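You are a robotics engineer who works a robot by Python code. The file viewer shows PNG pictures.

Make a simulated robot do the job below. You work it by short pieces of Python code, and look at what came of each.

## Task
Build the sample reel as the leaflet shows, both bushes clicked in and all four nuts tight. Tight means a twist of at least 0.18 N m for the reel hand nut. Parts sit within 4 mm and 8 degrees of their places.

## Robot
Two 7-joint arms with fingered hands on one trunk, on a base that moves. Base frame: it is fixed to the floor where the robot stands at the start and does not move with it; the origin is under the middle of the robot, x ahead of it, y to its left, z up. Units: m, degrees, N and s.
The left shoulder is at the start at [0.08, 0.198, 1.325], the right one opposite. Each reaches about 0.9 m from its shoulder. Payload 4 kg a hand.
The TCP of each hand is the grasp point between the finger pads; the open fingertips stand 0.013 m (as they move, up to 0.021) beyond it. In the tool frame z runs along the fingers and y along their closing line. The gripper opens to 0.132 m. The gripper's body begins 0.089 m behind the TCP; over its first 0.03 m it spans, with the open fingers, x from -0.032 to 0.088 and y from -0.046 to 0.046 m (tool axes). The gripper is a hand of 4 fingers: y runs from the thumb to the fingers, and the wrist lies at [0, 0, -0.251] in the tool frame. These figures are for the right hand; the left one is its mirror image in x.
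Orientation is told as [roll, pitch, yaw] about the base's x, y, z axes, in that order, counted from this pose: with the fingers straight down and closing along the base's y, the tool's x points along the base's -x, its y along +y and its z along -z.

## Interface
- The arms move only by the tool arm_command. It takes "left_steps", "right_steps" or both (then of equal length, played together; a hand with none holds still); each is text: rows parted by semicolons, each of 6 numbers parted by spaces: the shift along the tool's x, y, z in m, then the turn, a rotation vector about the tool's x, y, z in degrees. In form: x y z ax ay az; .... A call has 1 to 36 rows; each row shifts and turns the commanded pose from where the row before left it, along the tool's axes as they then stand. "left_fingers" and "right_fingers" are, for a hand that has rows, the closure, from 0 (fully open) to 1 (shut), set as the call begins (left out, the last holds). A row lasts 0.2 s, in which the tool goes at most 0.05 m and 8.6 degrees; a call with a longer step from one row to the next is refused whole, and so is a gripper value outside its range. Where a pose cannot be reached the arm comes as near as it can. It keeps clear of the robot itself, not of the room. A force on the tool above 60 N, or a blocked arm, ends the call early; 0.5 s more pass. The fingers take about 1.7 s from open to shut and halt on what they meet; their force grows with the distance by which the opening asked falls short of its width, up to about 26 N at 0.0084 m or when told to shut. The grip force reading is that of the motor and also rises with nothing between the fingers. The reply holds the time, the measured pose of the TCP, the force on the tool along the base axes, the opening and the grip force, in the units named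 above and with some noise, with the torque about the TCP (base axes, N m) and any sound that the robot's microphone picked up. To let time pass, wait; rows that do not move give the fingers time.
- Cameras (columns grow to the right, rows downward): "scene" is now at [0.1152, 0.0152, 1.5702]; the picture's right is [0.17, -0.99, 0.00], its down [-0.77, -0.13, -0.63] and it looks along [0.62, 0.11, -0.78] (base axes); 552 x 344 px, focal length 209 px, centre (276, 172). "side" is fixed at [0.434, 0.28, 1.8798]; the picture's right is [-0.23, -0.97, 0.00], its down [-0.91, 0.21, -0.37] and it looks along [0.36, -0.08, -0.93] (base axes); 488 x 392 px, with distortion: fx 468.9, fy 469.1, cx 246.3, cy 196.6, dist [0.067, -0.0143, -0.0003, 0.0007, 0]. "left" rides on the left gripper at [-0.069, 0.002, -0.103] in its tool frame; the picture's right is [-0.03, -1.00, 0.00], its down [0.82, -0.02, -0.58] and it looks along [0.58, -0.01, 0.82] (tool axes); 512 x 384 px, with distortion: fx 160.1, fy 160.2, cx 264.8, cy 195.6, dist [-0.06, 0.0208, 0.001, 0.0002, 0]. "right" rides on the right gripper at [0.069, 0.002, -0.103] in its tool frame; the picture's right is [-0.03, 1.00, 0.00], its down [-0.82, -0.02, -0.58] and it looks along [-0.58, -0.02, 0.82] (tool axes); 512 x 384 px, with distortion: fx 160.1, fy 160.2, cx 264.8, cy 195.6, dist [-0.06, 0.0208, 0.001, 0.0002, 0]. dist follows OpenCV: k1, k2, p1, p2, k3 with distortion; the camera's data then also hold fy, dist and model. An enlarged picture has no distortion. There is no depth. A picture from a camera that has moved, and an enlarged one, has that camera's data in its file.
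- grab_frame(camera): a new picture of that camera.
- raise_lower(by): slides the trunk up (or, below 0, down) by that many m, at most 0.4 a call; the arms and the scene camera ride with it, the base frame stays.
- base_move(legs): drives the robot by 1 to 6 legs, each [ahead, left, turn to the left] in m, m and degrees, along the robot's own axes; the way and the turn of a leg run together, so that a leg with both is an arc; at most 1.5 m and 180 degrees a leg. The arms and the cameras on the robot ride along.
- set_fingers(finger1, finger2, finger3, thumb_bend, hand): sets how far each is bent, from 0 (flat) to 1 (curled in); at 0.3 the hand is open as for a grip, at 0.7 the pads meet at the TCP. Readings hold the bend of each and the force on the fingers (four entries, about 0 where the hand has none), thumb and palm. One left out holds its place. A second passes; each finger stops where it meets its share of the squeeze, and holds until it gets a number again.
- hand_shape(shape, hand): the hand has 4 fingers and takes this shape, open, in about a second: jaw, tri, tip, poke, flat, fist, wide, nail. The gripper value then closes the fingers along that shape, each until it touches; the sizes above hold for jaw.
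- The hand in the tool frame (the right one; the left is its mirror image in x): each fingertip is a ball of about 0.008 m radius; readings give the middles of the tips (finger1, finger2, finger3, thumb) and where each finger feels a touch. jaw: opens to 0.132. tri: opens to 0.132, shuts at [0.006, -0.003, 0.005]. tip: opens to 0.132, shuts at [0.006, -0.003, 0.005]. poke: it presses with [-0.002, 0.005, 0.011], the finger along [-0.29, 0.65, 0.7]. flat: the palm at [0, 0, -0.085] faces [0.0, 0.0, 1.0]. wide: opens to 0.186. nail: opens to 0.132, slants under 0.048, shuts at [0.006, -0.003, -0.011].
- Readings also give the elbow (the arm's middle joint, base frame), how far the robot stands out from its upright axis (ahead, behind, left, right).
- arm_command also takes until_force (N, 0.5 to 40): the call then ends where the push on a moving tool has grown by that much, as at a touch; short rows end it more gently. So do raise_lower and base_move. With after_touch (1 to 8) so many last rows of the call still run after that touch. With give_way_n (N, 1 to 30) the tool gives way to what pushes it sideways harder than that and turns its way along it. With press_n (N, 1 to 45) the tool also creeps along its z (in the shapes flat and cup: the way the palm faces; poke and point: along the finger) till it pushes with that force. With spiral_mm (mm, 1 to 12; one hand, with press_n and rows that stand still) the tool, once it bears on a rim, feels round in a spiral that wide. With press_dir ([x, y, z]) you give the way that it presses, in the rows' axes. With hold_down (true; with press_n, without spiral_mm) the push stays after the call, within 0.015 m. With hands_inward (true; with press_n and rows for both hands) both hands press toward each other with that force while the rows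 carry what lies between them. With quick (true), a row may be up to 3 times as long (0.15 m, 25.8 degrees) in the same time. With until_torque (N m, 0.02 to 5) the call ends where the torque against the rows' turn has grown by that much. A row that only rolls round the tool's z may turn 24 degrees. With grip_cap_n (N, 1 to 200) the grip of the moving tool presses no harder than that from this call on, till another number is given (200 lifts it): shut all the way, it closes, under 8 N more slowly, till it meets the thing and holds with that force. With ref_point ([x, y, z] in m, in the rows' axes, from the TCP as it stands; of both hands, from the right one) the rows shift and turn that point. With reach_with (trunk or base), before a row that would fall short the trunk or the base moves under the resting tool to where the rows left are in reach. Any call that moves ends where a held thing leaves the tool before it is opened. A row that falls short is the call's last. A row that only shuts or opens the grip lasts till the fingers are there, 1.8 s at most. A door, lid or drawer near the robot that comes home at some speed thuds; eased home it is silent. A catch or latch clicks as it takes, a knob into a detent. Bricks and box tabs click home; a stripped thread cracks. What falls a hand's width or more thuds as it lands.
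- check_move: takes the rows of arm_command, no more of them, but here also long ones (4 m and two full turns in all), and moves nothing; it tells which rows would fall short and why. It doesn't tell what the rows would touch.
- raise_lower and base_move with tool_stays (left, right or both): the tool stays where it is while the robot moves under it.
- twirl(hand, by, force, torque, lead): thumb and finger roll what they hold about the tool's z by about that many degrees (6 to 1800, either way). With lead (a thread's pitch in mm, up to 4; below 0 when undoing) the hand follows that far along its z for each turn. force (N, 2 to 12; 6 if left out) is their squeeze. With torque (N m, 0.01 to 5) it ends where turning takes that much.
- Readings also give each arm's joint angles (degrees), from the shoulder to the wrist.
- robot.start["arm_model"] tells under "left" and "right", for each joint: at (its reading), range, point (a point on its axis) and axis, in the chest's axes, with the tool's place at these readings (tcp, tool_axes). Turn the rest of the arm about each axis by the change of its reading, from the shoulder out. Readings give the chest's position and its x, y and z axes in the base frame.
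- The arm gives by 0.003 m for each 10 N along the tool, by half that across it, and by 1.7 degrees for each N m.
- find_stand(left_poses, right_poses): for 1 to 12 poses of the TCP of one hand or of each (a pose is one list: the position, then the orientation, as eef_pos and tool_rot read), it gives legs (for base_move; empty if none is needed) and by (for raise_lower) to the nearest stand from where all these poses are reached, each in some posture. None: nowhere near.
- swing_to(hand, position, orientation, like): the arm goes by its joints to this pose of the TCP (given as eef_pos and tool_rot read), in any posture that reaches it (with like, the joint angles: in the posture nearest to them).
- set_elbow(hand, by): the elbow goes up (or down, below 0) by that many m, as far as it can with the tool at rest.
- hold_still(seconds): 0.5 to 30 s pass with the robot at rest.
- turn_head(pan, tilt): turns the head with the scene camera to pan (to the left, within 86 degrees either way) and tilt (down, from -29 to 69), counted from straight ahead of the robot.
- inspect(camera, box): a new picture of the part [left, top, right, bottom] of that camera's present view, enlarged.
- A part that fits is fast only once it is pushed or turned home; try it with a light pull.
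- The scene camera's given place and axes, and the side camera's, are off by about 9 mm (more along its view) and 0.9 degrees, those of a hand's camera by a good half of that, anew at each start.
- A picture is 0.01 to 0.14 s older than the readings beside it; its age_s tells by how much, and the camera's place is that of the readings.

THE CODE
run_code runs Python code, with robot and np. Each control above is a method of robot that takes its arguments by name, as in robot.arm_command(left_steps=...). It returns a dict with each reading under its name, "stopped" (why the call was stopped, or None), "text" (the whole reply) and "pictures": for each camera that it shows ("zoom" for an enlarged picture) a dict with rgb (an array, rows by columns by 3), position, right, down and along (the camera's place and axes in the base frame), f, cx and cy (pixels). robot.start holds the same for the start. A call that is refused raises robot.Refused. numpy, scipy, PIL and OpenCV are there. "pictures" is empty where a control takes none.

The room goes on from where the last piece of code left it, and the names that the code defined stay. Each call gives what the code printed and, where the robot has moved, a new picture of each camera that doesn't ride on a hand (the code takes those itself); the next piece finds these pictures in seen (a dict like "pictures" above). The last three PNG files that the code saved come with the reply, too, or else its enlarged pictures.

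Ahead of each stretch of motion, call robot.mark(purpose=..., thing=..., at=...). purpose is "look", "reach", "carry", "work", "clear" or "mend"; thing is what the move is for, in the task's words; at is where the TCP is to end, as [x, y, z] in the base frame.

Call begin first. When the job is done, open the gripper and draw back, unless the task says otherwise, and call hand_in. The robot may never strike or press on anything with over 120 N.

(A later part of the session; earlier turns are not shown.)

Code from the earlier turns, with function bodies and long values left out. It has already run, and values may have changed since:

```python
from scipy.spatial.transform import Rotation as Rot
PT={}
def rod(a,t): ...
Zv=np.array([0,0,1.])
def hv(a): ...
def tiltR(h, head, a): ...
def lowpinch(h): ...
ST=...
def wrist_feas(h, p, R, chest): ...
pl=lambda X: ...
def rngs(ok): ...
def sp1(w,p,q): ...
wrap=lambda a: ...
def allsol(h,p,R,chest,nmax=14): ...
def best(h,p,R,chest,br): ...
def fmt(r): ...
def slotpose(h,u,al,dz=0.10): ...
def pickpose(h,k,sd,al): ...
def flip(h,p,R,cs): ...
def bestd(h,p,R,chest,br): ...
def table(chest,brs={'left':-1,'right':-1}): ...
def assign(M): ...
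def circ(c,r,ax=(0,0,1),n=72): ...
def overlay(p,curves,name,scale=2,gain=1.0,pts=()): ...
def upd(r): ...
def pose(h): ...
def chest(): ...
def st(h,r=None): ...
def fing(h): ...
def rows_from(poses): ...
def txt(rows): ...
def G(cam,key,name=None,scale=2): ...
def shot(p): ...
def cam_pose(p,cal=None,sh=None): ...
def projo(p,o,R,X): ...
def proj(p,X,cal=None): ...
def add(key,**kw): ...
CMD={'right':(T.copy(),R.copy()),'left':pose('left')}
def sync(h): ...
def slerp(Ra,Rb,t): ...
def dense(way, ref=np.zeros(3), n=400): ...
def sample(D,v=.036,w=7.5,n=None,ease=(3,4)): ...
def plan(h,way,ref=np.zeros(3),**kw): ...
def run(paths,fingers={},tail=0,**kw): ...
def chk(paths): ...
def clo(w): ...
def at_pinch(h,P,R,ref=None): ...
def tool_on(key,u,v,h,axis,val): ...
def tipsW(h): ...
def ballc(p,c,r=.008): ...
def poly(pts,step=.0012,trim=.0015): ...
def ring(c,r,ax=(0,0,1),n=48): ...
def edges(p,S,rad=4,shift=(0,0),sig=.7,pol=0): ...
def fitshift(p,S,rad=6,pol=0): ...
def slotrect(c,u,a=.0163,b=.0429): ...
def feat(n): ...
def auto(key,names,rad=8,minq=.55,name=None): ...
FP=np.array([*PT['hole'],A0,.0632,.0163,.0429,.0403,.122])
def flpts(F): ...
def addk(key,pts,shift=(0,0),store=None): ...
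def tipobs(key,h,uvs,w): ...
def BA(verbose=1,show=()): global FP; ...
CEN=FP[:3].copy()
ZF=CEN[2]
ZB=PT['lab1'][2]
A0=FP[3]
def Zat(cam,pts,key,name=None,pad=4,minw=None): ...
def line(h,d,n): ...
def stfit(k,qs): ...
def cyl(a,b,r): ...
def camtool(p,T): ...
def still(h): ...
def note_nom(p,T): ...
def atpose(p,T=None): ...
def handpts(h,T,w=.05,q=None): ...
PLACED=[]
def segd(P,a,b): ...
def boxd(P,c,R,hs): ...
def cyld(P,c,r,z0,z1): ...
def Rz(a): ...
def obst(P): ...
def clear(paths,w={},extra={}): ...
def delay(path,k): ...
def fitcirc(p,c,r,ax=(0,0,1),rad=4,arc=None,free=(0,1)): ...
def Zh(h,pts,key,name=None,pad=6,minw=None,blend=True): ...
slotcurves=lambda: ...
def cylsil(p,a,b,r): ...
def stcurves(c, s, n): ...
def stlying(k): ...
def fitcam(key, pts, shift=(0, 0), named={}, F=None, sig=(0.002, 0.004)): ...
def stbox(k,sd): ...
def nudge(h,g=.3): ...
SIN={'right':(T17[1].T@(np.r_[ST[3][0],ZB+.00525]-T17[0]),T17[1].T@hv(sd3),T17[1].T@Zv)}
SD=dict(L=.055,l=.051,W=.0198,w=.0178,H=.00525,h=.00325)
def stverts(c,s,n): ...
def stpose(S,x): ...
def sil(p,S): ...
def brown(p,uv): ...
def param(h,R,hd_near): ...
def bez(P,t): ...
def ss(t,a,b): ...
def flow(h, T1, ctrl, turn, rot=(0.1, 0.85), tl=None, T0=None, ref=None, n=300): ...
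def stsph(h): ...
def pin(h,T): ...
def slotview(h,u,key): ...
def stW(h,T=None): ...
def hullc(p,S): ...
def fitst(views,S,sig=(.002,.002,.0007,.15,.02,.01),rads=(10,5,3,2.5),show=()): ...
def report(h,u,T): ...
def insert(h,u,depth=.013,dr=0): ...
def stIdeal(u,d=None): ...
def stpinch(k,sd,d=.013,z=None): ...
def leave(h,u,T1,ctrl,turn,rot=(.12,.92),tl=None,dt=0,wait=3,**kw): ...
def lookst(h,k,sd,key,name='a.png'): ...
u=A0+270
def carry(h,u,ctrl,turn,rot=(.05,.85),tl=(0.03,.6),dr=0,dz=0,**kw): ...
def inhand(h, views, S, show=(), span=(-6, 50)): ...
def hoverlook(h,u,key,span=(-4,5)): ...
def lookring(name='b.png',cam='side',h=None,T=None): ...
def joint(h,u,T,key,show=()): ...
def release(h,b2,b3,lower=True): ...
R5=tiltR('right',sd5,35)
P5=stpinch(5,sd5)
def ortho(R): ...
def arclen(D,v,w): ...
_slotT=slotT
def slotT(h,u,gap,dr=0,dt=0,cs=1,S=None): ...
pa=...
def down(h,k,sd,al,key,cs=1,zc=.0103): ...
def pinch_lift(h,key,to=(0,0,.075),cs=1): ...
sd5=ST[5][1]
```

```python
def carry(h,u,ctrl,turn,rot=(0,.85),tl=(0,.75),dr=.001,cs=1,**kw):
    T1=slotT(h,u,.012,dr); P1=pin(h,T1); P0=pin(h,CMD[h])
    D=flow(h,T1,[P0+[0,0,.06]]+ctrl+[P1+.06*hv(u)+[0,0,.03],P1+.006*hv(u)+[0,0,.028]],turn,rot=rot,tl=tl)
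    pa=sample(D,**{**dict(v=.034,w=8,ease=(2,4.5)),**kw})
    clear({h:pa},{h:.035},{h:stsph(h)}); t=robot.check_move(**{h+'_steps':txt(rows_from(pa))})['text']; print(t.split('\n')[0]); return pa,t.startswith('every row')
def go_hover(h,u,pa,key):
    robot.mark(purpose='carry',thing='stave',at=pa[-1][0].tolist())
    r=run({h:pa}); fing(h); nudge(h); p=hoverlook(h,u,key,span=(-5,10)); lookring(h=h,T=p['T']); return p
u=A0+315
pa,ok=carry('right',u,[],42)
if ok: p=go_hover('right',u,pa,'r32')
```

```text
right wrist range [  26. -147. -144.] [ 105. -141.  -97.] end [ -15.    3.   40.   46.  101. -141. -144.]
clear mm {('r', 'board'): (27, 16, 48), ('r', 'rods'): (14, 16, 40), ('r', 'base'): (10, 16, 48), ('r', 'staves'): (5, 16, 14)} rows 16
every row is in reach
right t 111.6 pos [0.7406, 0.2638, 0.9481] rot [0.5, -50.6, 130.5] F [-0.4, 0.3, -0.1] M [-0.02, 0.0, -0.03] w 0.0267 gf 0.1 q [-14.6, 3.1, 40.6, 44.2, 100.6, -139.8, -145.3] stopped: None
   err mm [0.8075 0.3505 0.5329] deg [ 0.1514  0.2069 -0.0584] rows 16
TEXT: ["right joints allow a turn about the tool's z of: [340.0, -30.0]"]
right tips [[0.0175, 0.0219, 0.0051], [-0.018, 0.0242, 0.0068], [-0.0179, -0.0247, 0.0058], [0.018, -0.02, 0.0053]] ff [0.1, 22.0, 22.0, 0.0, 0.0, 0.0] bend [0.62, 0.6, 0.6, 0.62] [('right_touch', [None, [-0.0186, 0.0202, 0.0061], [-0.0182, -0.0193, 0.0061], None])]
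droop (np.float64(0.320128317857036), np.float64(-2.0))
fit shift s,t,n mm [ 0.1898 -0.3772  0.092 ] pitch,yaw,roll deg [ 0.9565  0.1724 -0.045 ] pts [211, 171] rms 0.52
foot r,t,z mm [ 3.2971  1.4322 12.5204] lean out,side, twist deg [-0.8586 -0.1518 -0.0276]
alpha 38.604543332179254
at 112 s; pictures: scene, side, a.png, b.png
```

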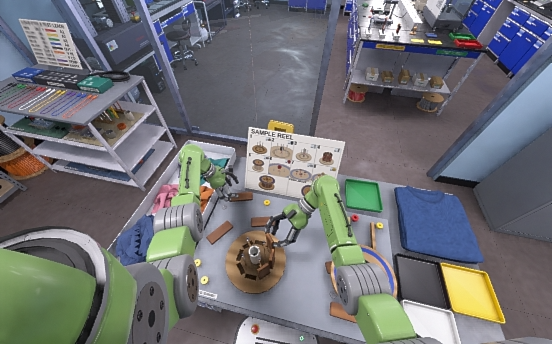

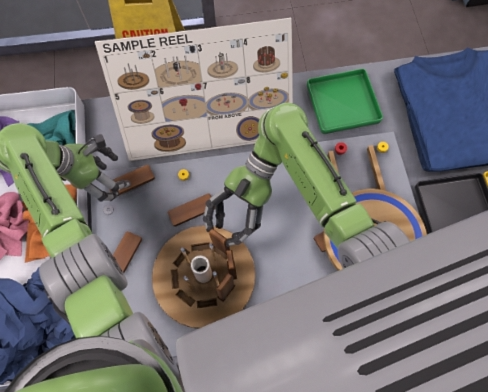

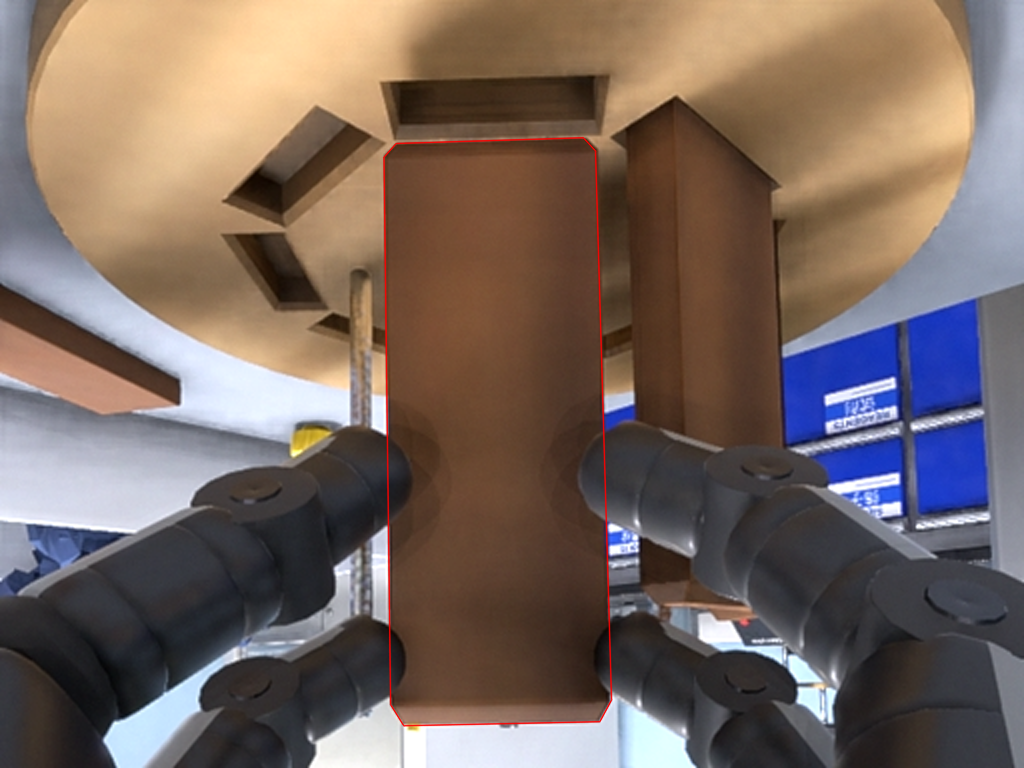

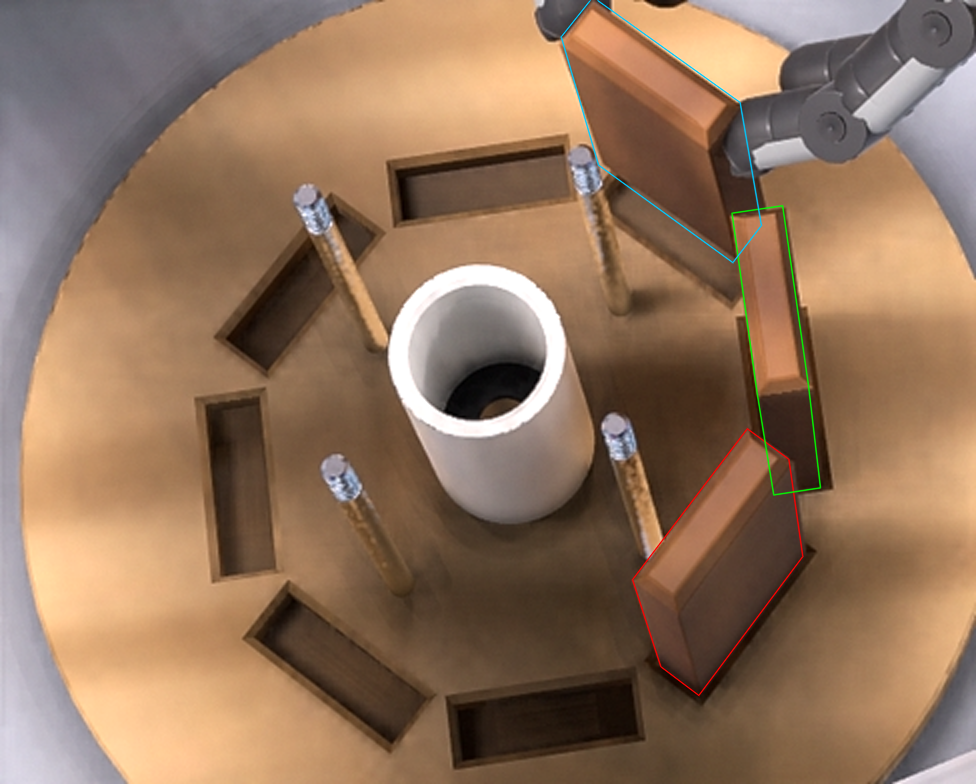

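```python
def leanT(h,u,T,deg):
    c,s,n=stW(h,T); foot=c+s*.055; Q=rod(hv(u+90),np.radians(deg)); return (foot+Q@(T[0]-foot),Q@T[1])
def insert(h,u,depth=.013,lean=0):
    T2=leanT(h,u,slotT(h,u,.003),lean); T3=(T2[0]-[0,0,depth+.003],T2[1]); T0=CMD[h]
    pa=[T0]+[(T0[0]+(T2[0]-T0[0])*np.array([a,a,b]),slerp(T0[1],T2[1],a)) for a,b in((.45,.25),(.9,.62),(1,1))]
    n=int(np.ceil((depth+.003)/.0035)); pa+=[(T2[0]+(T3[0]-T2[0])*k/n,T2[1]) for k in range(1,n+1)]
    robot.mark(purpose='carry',thing='stave',at=pa[-1][0].tolist())
    z0=pose(h)[0]-CMD[h][0]
    r=run({h:pa},until_force=2.5); fing(h)
    if r['stopped']: CMD[h]=(np.r_[T3[0][:2],pose(h)[0][2]-z0[2]],T3[1])
    report(h,u,CMD[h]); c,s,n=stW(h); return (c+s*.055)[2]-ZF
def seat(h,u,key,pts,b,shift=(0,0),lean=1.0,lower=True):
    q=fitcam(key,pts,shift); T=(q['T'][0],ortho(q['T'][1])); joint(h,u,T,key+'j',['c.png'])
    c,s,n=stW(h); f=c+s*.055-CEN-FP[4]*hv(u)
    if np.linalg.norm(f[:2])<.007 and abs(s@hv(u))<.09:
        z=insert(h,u,lean=lean)
        if z<-.008: PLACED.append(u); release(h,*b,lower=lower)
        else: lookring(h=h)
seat('right',u,'r32',[(380,82),(609,74),(602,134),(394,141),(317,105),(386,143),(284,226),(221,201),(676,95),(610,139),(781,186),(220,235),(285,233),(275,310),(329,309)],(.586,.576))
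```

```text
r32 [('k70', 6), ('k71', 5), ('k72', 5), ('k73', 7), ('k01', 5), ('k02', 5), ('k12', 2), ('k00', 4), ('k60', 6), ('k63', 8), ('k61', 4), ('k11', 4), ('k12', 4), ('k10', 2), ('k13', 2)]
  tool shift [ 0.3727 -0.7307 -0.8269]
  cam shift mm [ 0.4797 -0.6679 -1.0231] deg [0.0783 0.047  0.0577] rms px 1.4401217233137373
fit shift s,t,n mm [-0.2092  0.0378 -1.1111] pitch,yaw,roll deg [-0.8635 -0.0471 -0.2913] pts [209, 142] rms 0.51
foot r,t,z mm [ 4.3045  1.1788 11.8883] lean out,side, twist deg [-1.632  -0.1241  0.319 ]
right t 113.8 pos [0.74, 0.2628, 0.9249] rot [1.0, -53.1, 130.2] F [0.3, -0.1, 0.3] M [0.02, 0.0, -0.01] w 0.0268 gf 0.1 q [-13.7, 7.3, 34.1, 41.5, 99.1, -136.4, -151.3] stopped: stopped in row 8 (right hand): the force on the tool changed by as much as was asked; the commanded pose now lies on the row's line, as far along as the tool got
   err mm [-0.7427  0.1115  3.3121] deg [-0.2464  0.0502  0.3773] rows 8
TEXT: ["right joints allow a turn about the tool's z of: [340.0, -30.0]", "stopped in row 8 (right hand): the force on the tool changed by as much as was asked; the commanded pose now lies on the row's line, as far along as the tool got"]
right tips [[0.0175, 0.0219, 0.0051], [-0.0181, 0.0246, 0.0063], [-0.0179, -0.0247, 0.0058], [0.018, -0.02, 0.0053]] ff [0.0, 22.8, 22.9, 0.0, 0.0, 0.0] bend [0.62, 0.6, 0.6, 0.62] [('right_touch', [None, [-0.0179, 0.0199, 0.0059], [-0.0181, -0.0199, 0.006], None])]
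foot r,t,z mm [ -0.      -0.     -10.3461] lean out,side, twist deg [ 0.9999 -0.     -0.    ]
right t 114.8 pos [0.7395, 0.2627, 0.9249] rot [1.0, -53.1, 130.1] F [-1.2, -0.3, 0.2] M [-0.01, 0.0, 0.01] w 0.0267 gf 0.1 q [-13.7, 7.3, 34.0, 41.5, 99.0, -136.4, -151.3] stopped: None
right tips [[0.0175, 0.0219, 0.0051], [-0.0174, 0.0273, 0.0062], [-0.0179, -0.0313, 0.0055], [0.018, -0.02, 0.0053]] ff [0.0, 0.0, 0.0, 0.1, 0.1, 0.0] bend [0.62, 0.58, 0.56, 0.62] [('right_touch', [None, [-0.0179, 0.0199, 0.0059], [-0.0181, -0.0199, 0.006], None])]
at 115 s; pictures: scene, side, c.png, a.png, b.png
```

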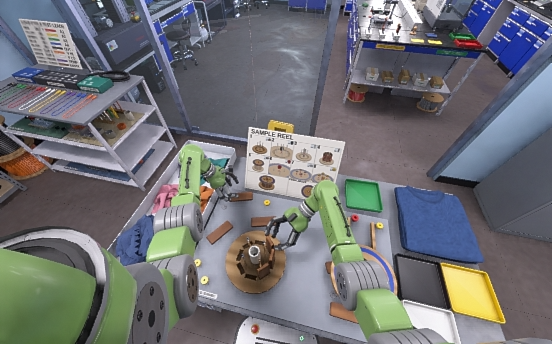

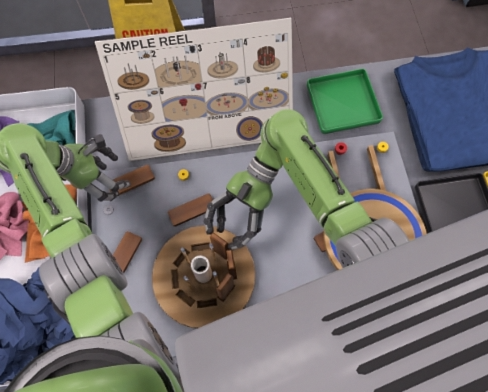

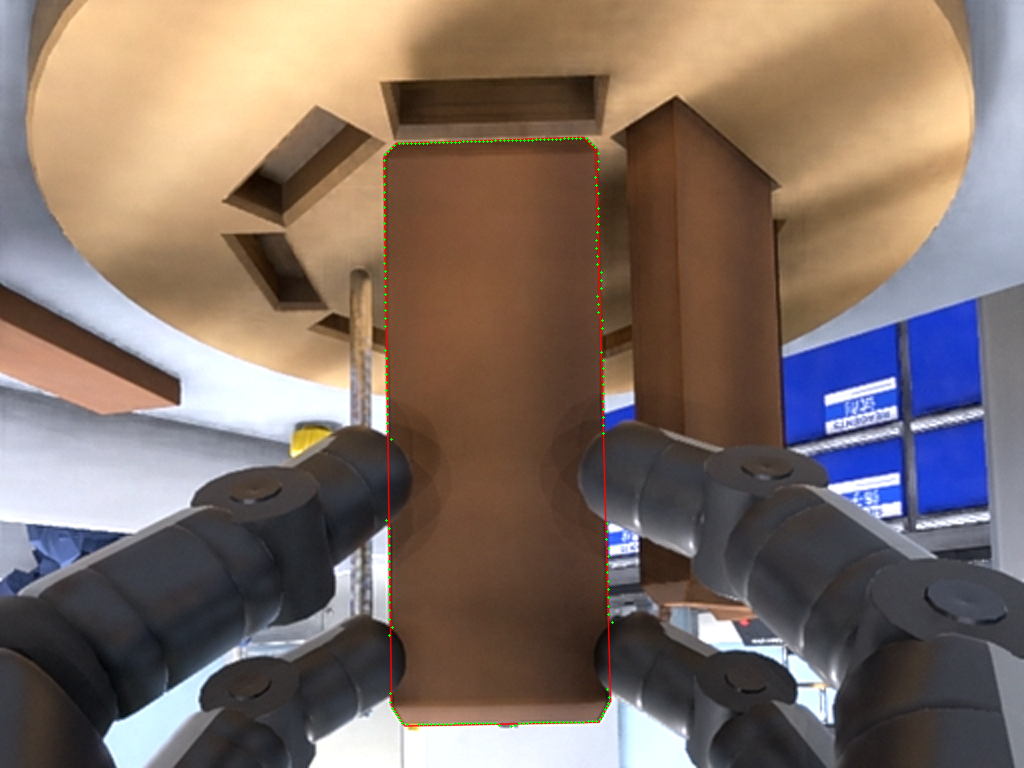

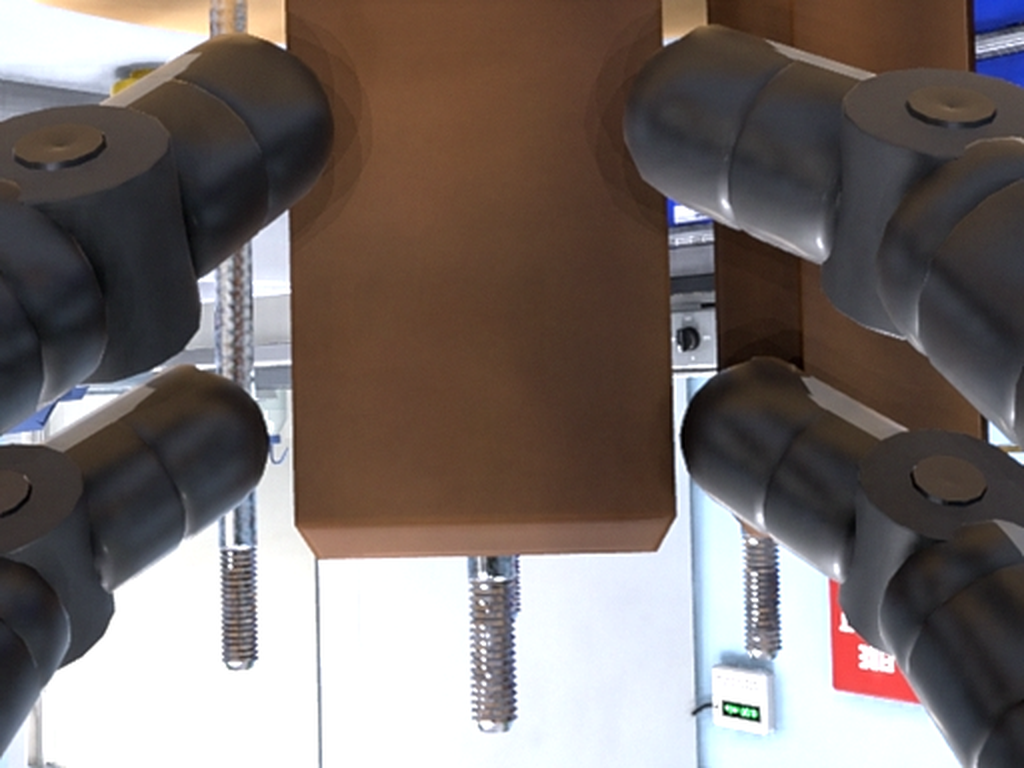

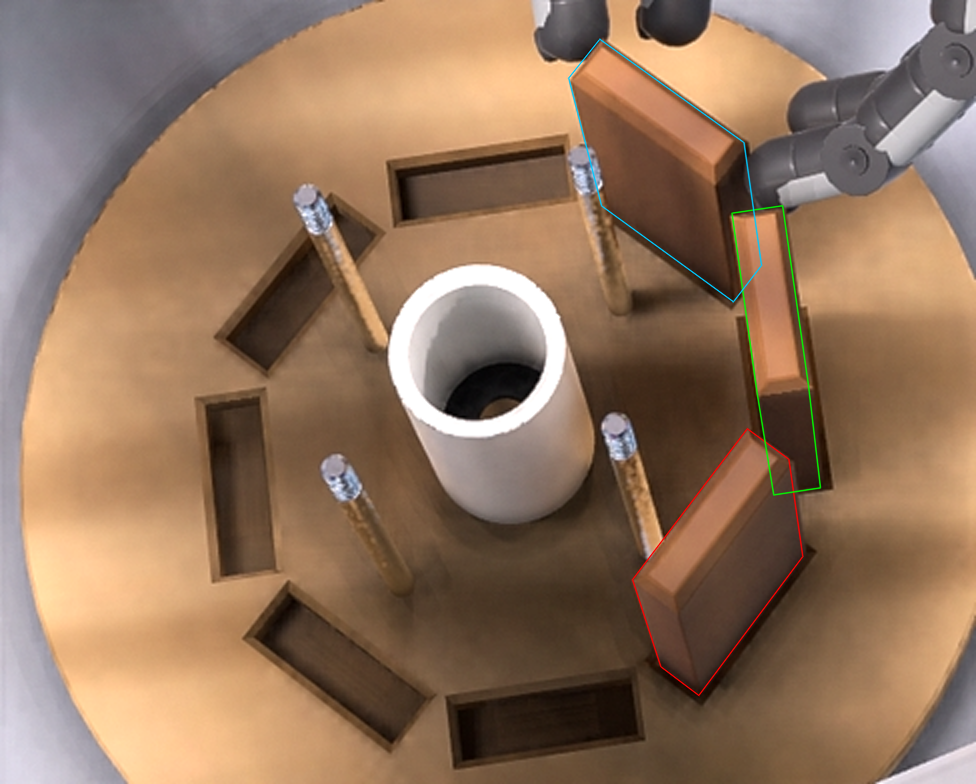

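```python
FC=PT['fc']; print(FC,[PT[k] for k in('FL','FR','NL','NR')])
Rf=tiltR('right',A0+90,0); Tf=(FC+.055*hv(A0)+[0,0,.07],Rf)
pa=leave('right',u,Tf,[np.array([.80,.05,1.02]),pin('right',Tf)+[0,.01,.06]],135,wait=0,rot=(.15,.95),v=.036)
clear({'right':pa},{'right':.043}); chk({'right':pa})
robot.mark(purpose='clear',thing='stave',at=pa[-1][0].tolist())
r=run({'right':pa}); nudge('right')
lookst('left',1,ST[1][1],'l33'); lookring(); G('right','r33','c.png')
```

```text
[ 0.681  -0.067   0.8649] [array([ 0.7116, -0.04  ,  0.8663]), array([ 0.7078, -0.0977,  0.8662]), array([ 0.6537, -0.0362,  0.8638]), array([ 0.6501, -0.0937,  0.8636])]
right wrist range [  36. -166. -173.] [ 106. -112.  178.] end [  14.  -51.   92.   50.   36. -112.   26.]
clear mm {('r', 'rods'): (31, 0, 14), ('r', 'base'): (49, 0, 7), ('r', 'staves'): (1, 0, 14)} rows 25
check: right hand would fall short: row 10, 11, 12, 13, 14, 15, 16, 17, 18, 19, 20, 21, 22, 23 (row 10: joint 4, 6, 7 at its end (1 is at the shoulder); short by 0.005 m and 2.0 degrees; another posture of the arm reaches the last pose; with reach_with the robot looks for a place from which the rows are in reach)
right fingertips at the last pose, as now bent (base frame): [[0.755, -0.055, 0.931], [0.76, -0.091, 0.931], [0.703, -0.087, 0.93], [0.714, -0.052, 0.931]]
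right t 117.6 pos [0.7845, 0.1108, 0.9828] rot [0.8, -38.3, 167.4] F [-0.5, 0.3, -0.8] M [0.02, 0.02, -0.02] w 0.0268 gf 0.1 q [-8.7, 15.9, 60.5, 6.1, 89.1, -165.1, -171.3] stopped: None
   err mm [ 48.6669 181.5291  47.9292] deg [-26.5857  34.1478 -94.3376] rows 25
TEXT: ['right hand out of reach, approached as far as the arm can: row 10 (row 10: joint 6, 7 at its end (1 is at the shoulder); short by 0.004 m and 2.0 degrees)', "right joints allow a turn about the tool's z of: [340.0, 0.0]"]
fit shift s,t,n mm [-1.95    0.6561 -0.0579] pitch,yaw,roll deg [ 0.0385 -0.5516 -0.0174] pts [258] rms 0.5
((np.float64(0.9512498207546621), np.float64(0.4600546897498751)), np.float64(-75.9515660662804))
at 118 s; pictures: scene, side, a.png, b.png, c.png
```

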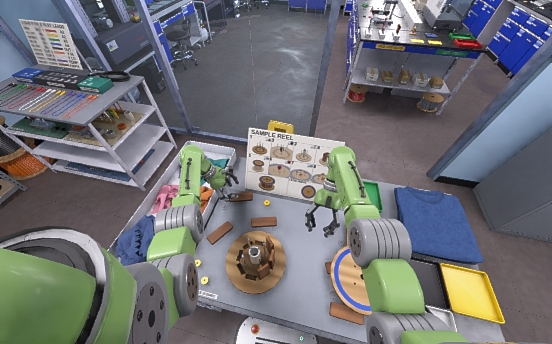

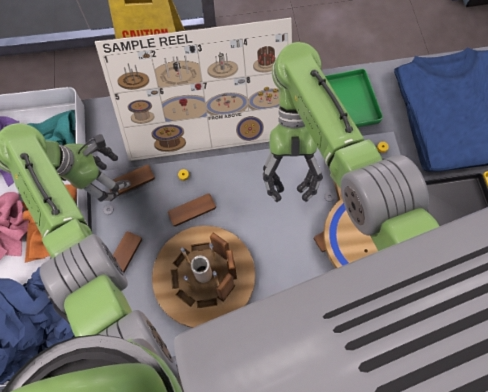

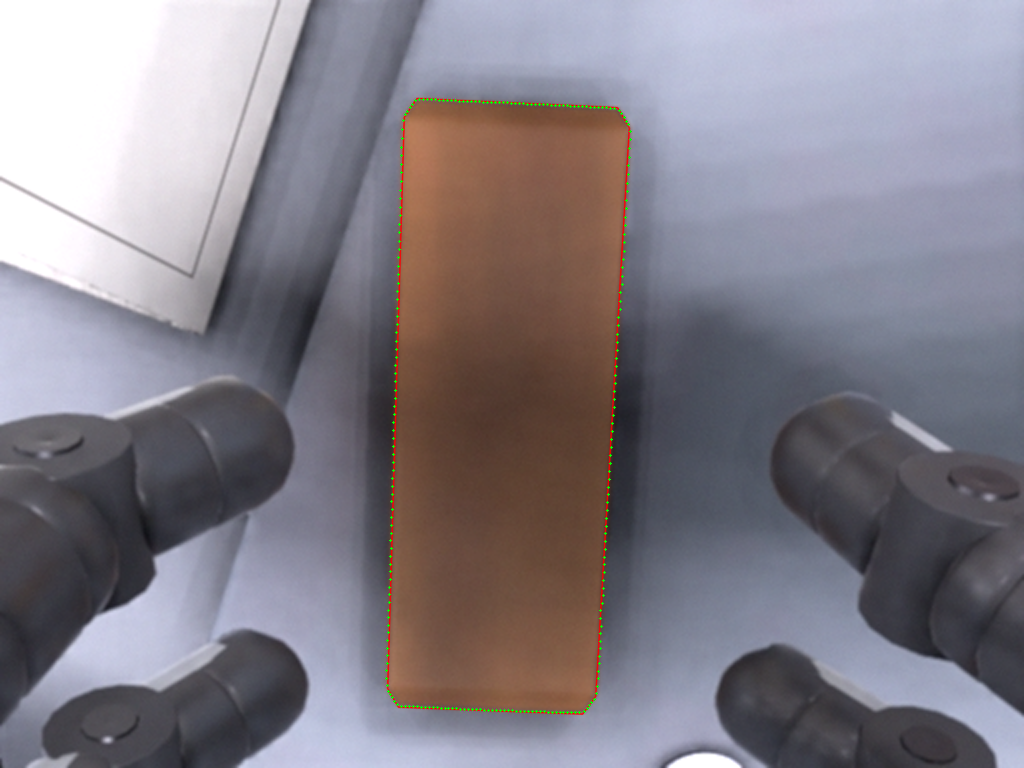

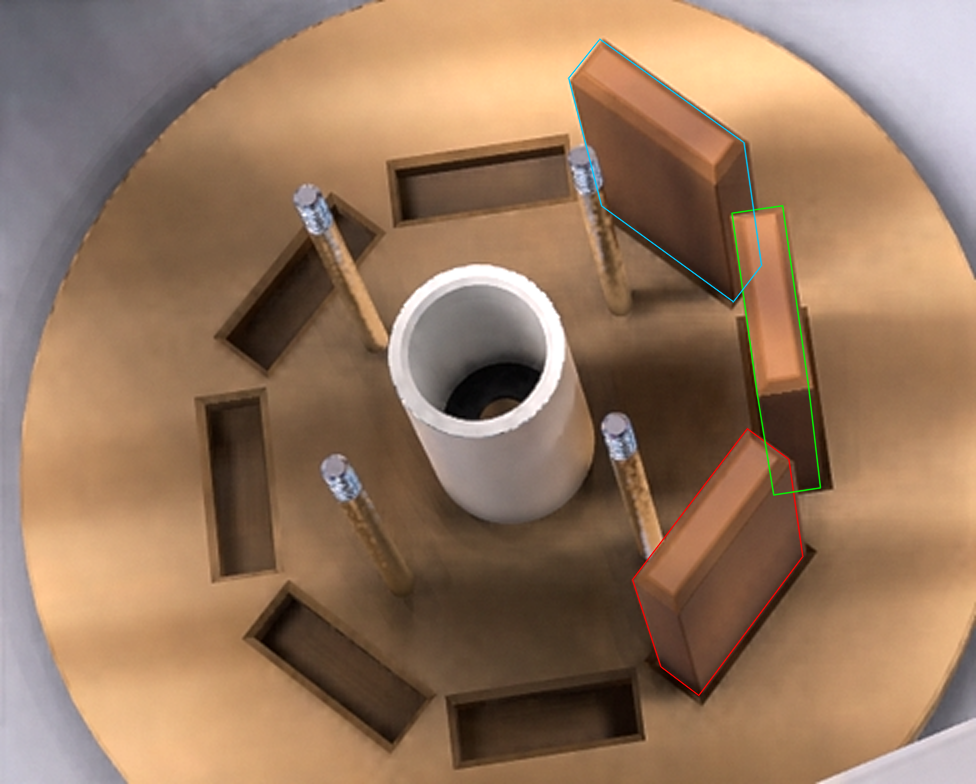

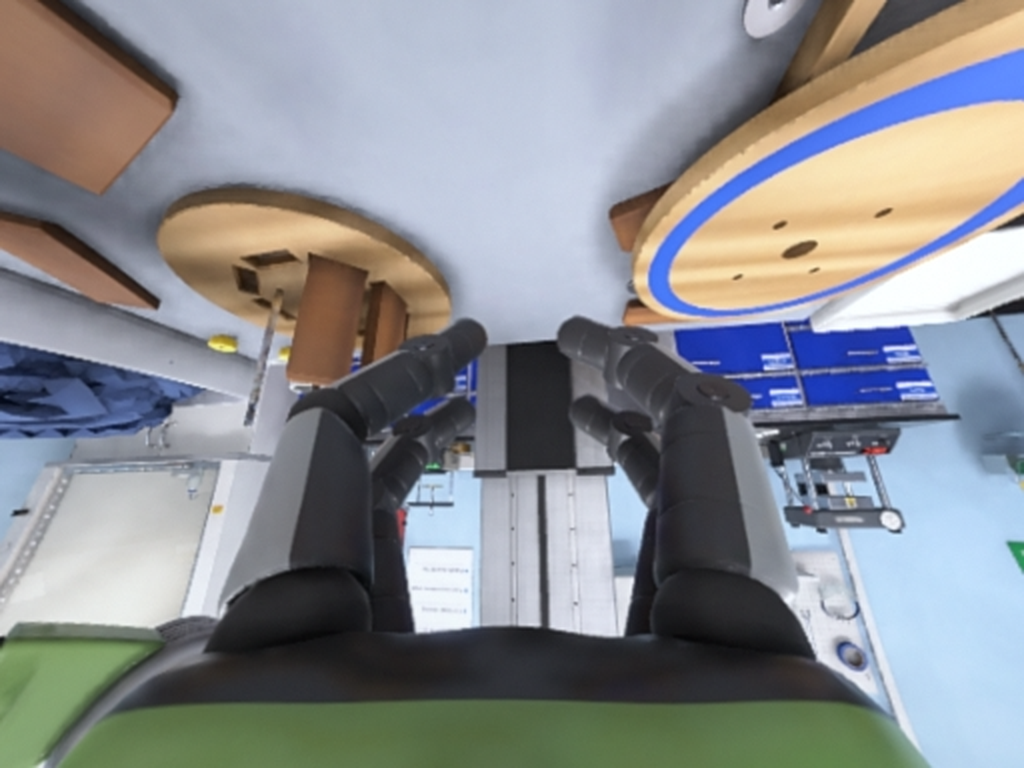

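```python
sync('right')
print(CMD['right']); print(CMD['left'])
p=G('side','s_now','a.png'); p=G('scene','sc_now','b.png')
```

```text
(array([0.7845, 0.1108, 0.9828]), array([[ 0.7659, -0.2097, -0.6078],
       [-0.1712, -0.9777,  0.1216],
       [-0.6198,  0.011 , -0.7847]]))
(array([0.9444, 0.4859, 0.9032]), array([[-0.2246,  0.9677,  0.1144],
       [ 0.8622,  0.2521, -0.4393],
       [-0.454 ,  0.    , -0.891 ]]))
at 118 s; pictures: a.png, b.png
```

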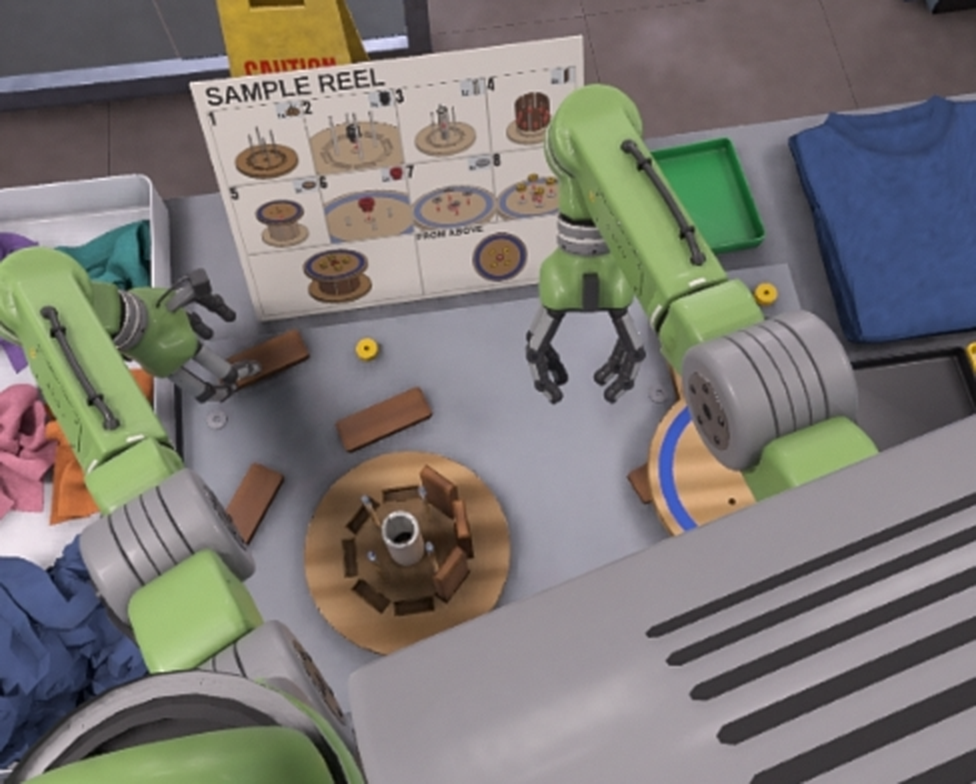

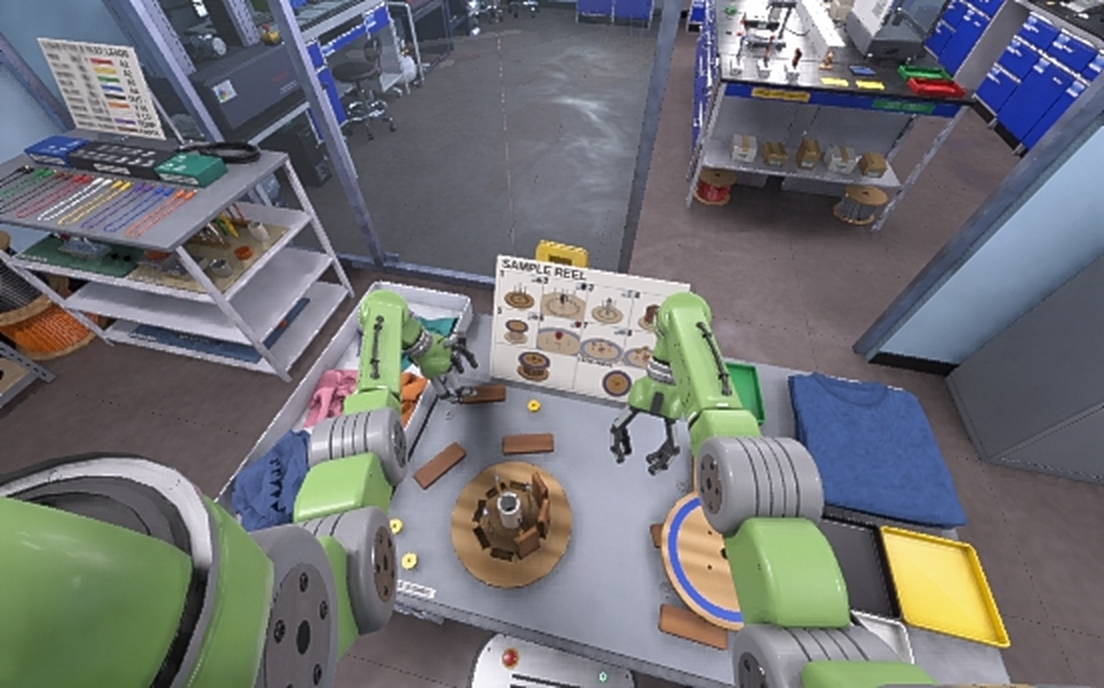

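```python
h='left'; k=1; sd=ST[1][1]
p=lookst(h,k,sd,'s1pre','b.png'); sd=ST[1][1]
print(fmt(bestd(h,*slotpose(h,A0+135,31),chest(),-1)), fmt(bestd(h,*pickpose(h,1,sd,27),chest(),-1)))
if down(h,k,sd,27,'s1d'): pinch_lift(h,'s1l')
```

```text
fit shift s,t,n mm [-0.0448 -0.0215 -0.0635] pitch,yaw,roll deg [ 0.0356  0.0028 -0.0163] pts [254] rms 0.48
((np.float64(0.9512183090401277), np.float64(0.46009556984823086)), np.float64(-75.94880037553685))
24[107,-140,-148] 78[53,-86,7]
left t 119.1 pos [0.9443, 0.4864, 0.8546] rot [0.0, -27.3, -75.9] F [-1.0, 0.5, 3.1] M [0.06, 0.06, -0.02] w 0.0537 gf 0.0 q [22.4, 33.6, 15.0, 25.7, 56.2, -95.2, 14.1] stopped: None
   err mm [-0.3067 -0.1126 -0.3688] deg [-0.291  -0.073   0.0488] rows 7
TEXT: ["left joints allow a turn about the tool's z of: [190.0, -160.0]"]
fit shift s,t,n mm [ 1.0129 -0.2397 -0.3659] pitch,yaw,roll deg [ 0.644   0.0826 -0.0298] pts [263] rms 0.56
((np.float64(0.9512767118705094), np.float64(0.4591151240354562)), np.float64(-75.86633331500065))
in tool (array([-0.0173,  0.0003,  0.0284]), array([-0.8892,  0.0016,  0.4574]), array([-0.4574, -0.0005, -0.8892]))
left t 122.2 pos [0.9444, 0.4871, 0.8556] rot [0.0, -27.2, -75.9] F [0.3, -0.7, 5.0] M [0.05, 0.04, 0.01] w 0.0268 gf 0.1 q [22.3, 33.6, 15.0, 25.7, 56.1, -95.2, 14.3] stopped: None
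   err mm [-0.1147  0.6212  0.7418] deg [-0.1067 -0.0267  0.0342] rows 9
TEXT: ["left joints allow a turn about the tool's z of: [190.0, -160.0]"]
left tips [[-0.0184, 0.0213, 0.0052], [0.018, 0.0245, 0.0061], [0.018, -0.0249, 0.0062], [-0.0192, -0.0207, 0.0052]] ff [0.0, 11.5, 12.1, 0.1, 0.0, 0.1] bend [0.62, 0.59, 0.59, 0.62] [('left_touch', [None, [0.0194, 0.0212, 0.0076], [0.021, -0.0209, 0.0083], None])]
left t 123.9 pos [0.9433, 0.4863, 0.9296] rot [-0.1, -27.1, -75.8] F [-0.5, 0.8, 0.3] M [0.02, 0.01, 0.02] w 0.0268 gf 0.0 q [22.3, 21.7, 34.7, 31.3, 63.2, -111.6, 28.0] stopped: None
   err mm [-1.2147 -0.1788 -0.2582] deg [-0.0314  0.0839  0.0886] rows 6
TEXT: ["left joints allow a turn about the tool's z of: [210.0, -150.0]"]
left tips [[-0.0184, 0.0213, 0.0052], [0.018, 0.0245, 0.0061], [0.018, -0.0249, 0.0062], [-0.0192, -0.0207, 0.0052]] ff [0.0, 16.4, 16.2, 0.0, 0.1, 0.1] bend [0.62, 0.6, 0.6, 0.62] [('left_touch', [None, [0.0183, 0.0198, 0.0057], [0.0181, -0.0201, 0.0057], None])]
droop (np.float64(0.25), np.float64(4.5))
fit shift s,t,n mm [ 0.4413 -0.8716 -1.117 ] pitch,yaw,roll deg [-0.2064  0.4655 -0.1021] pts [233] rms 0.6
alpha 31.51442124208547
at 124 s; pictures: scene, side, b.png, a.png
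```

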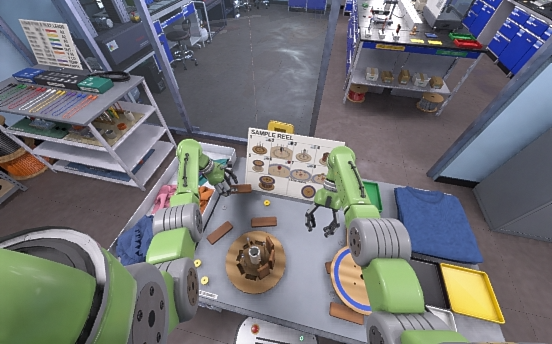

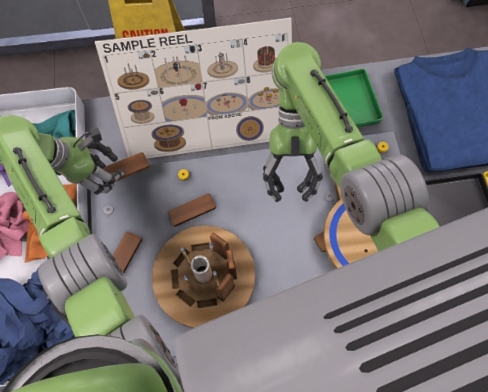

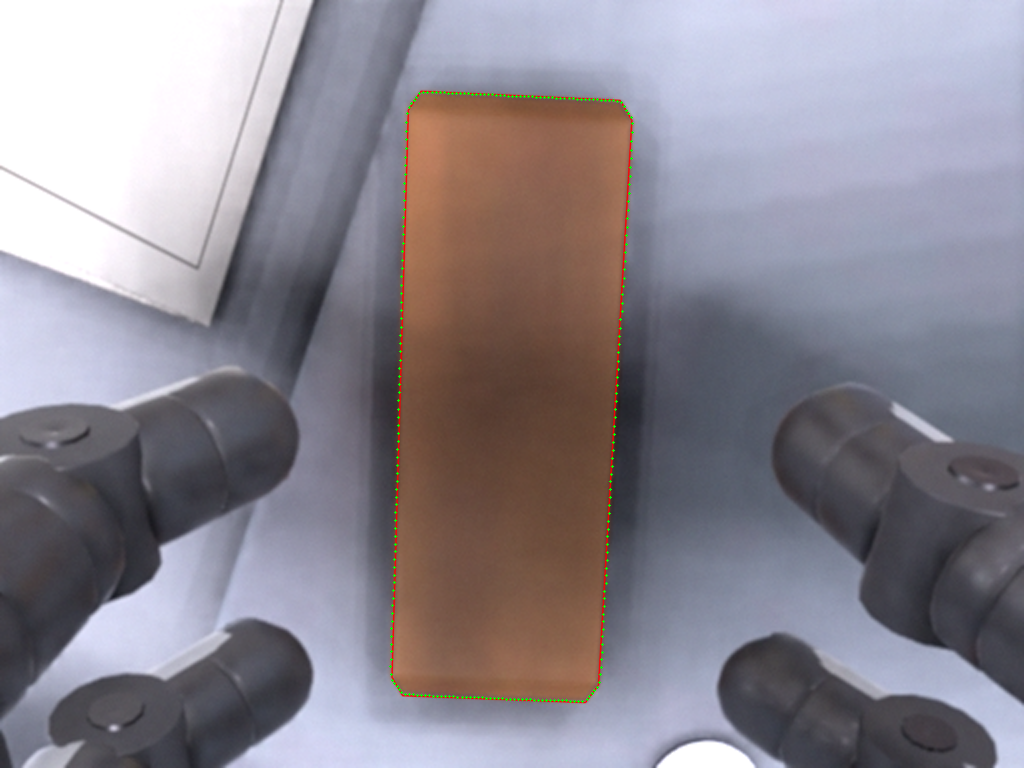

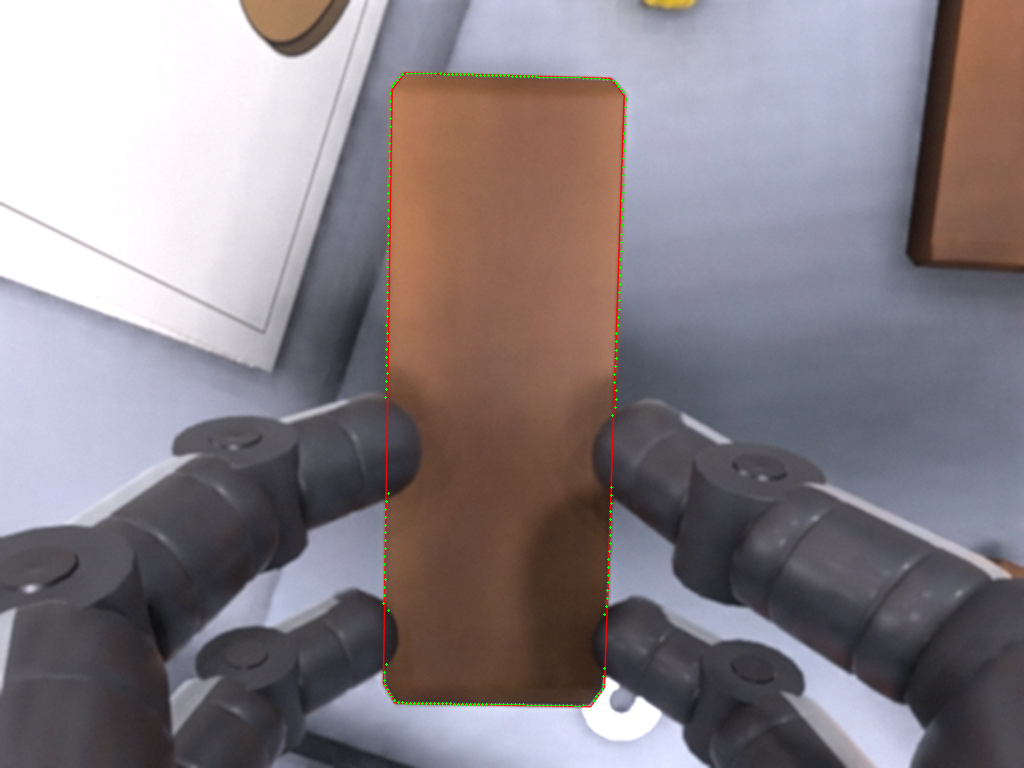

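```python
u=A0+135
pa,ok=carry(h,u,[np.array([.82,.50,1.03]),np.array([.68,.50,1.04])],-153)
print(len(pa),ok)
```

```text
left wrist range [  25. -149. -153.] [115. -78.  33.] end [  70.  -58.   50.   88.  104. -137. -153.]
clear mm {('l', 'board'): (27, 27, 48), ('l', 'rods'): (14, 27, 40), ('l', 'base'): (10, 27, 48), ('l', 'bin'): (50, 0, 1)} rows 27
left hand would fall short: row 15, 16, 17, 18, 19, 20, 21, 22, 23, 26 (row 15: the arm would meet the robot's body; short by 0.012 m and 6.0 degrees; another posture of the arm reaches the last pose; with reach_with the robot looks for a place from which the rows are in reach)
28 False
at 124 s; pictures: scene, side
```

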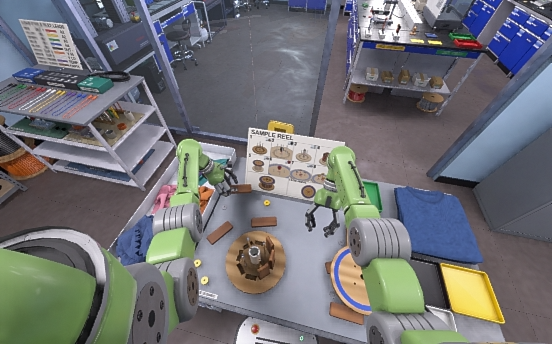

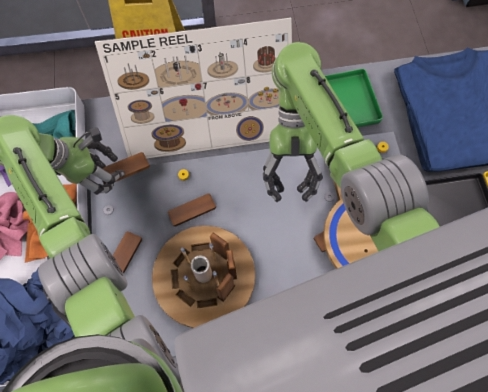

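```python
for ctrl,rot,tl in [([[.85,.50,1.02],[.72,.50,1.03]],(0,.6),(0.1,.85)),([[.85,.50,1.02],[.74,.50,1.02]],(0,.55),(0.2,.9)),([[.88,.48,1.02],[.78,.48,1.02]],(0,.65),(0.25,.9))]:
    pa,ok=carry(h,u,[np.array(c) for c in ctrl],-153,rot=rot,tl=tl)
    print(len(pa),ok)
```

```text
left wrist range [  52. -147. -156.] [ 107. -111.   28.] end [  70.  -62.   55.   84.  102. -136. -156.]
clear mm {('l', 'board'): (27, 29, 48), ('l', 'rods'): (14, 29, 40), ('l', 'base'): (10, 29, 48), ('l', 'bin'): (50, 0, 1)} rows 29
every row is in reach
30 True
left wrist range [  47. -148. -156.] [ 105. -111.   28.] end [  70.  -62.   55.   84.  102. -136. -156.]
clear mm {('l', 'board'): (27, 30, 48), ('l', 'rods'): (14, 30, 40), ('l', 'base'): (10, 30, 48), ('l', 'bin'): (50, 0, 1)} rows 30
every row is in reach
31 True
left wrist range [  47. -150. -153.] [ 107. -111.   28.] end [  70.  -58.   50.   88.  104. -137. -153.]
clear mm {('l', 'board'): (27, 29, 48), ('l', 'rods'): (14, 29, 40), ('l', 'base'): (10, 29, 48), ('l', 'bin'): (50, 0, 1)} rows 29
every row is in reach
30 True
at 124 s; pictures: scene, side
```

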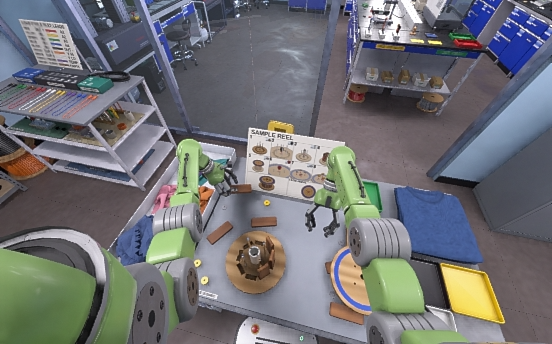

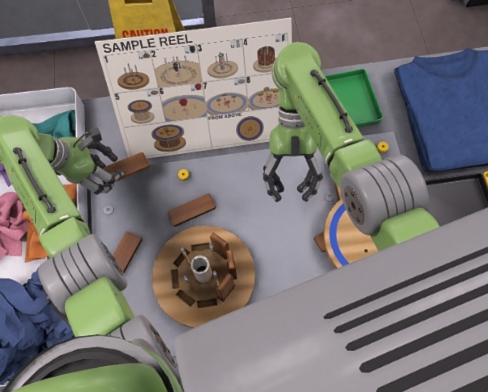

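```python
pa,ok=carry(h,u,[np.array([.85,.50,1.02]),np.array([.72,.50,1.03])],-153,rot=(0,.62),tl=(.1,.85))
if ok: p=go_hover(h,u,pa,'s1h')
```

```text
left wrist range [  45. -148. -153.] [ 108. -111.   28.] end [  70.  -58.   50.   88.  104. -137. -153.]
clear mm {('l', 'board'): (27, 28, 48), ('l', 'rods'): (14, 28, 40), ('l', 'base'): (10, 28, 48), ('l', 'bin'): (50, 0, 1)} rows 28
every row is in reach
left t 130.0 pos [0.6276, 0.3903, 0.9438] rot [-1.2, 58.4, 130.0] F [-0.7, 0.1, -1.1] M [0.02, 0.04, 0.0] w 0.0267 gf 0.0 q [69.5, -46.8, 28.9, 104.4, 111.9, -145.0, -141.5] stopped: None
   err mm [-0.2724 -1.0094 -1.2345] deg [0.1033 0.0006 0.0037] rows 28
TEXT: ["left joints allow a turn about the tool's z of: [30.0, -330.0]"]
left tips [[-0.0184, 0.0213, 0.0052], [0.018, 0.0245, 0.0061], [0.018, -0.0249, 0.0062], [-0.0192, -0.0207, 0.0052]] ff [0.0, 21.8, 21.7, 0.0, 0.0, 0.0] bend [0.62, 0.6, 0.6, 0.62] [('left_touch', [None, [0.0188, 0.0201, 0.0049], [0.0178, -0.0198, 0.0057], None])]
droop (np.float64(0.2854545512505192), np.float64(-0.5))
fit shift s,t,n mm [-1.0684 -0.1658 -3.0194] pitch,yaw,roll deg [-3.5601  0.1702  0.0414] pts [180, 211] rms 0.65
foot r,t,z mm [ 4.5979  0.0323 12.3624] lean out,side, twist deg [-4.0881 -0.0978  0.0667]
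alpha 27.45346727962449
at 130 s; pictures: scene, side, a.png, b.png
```

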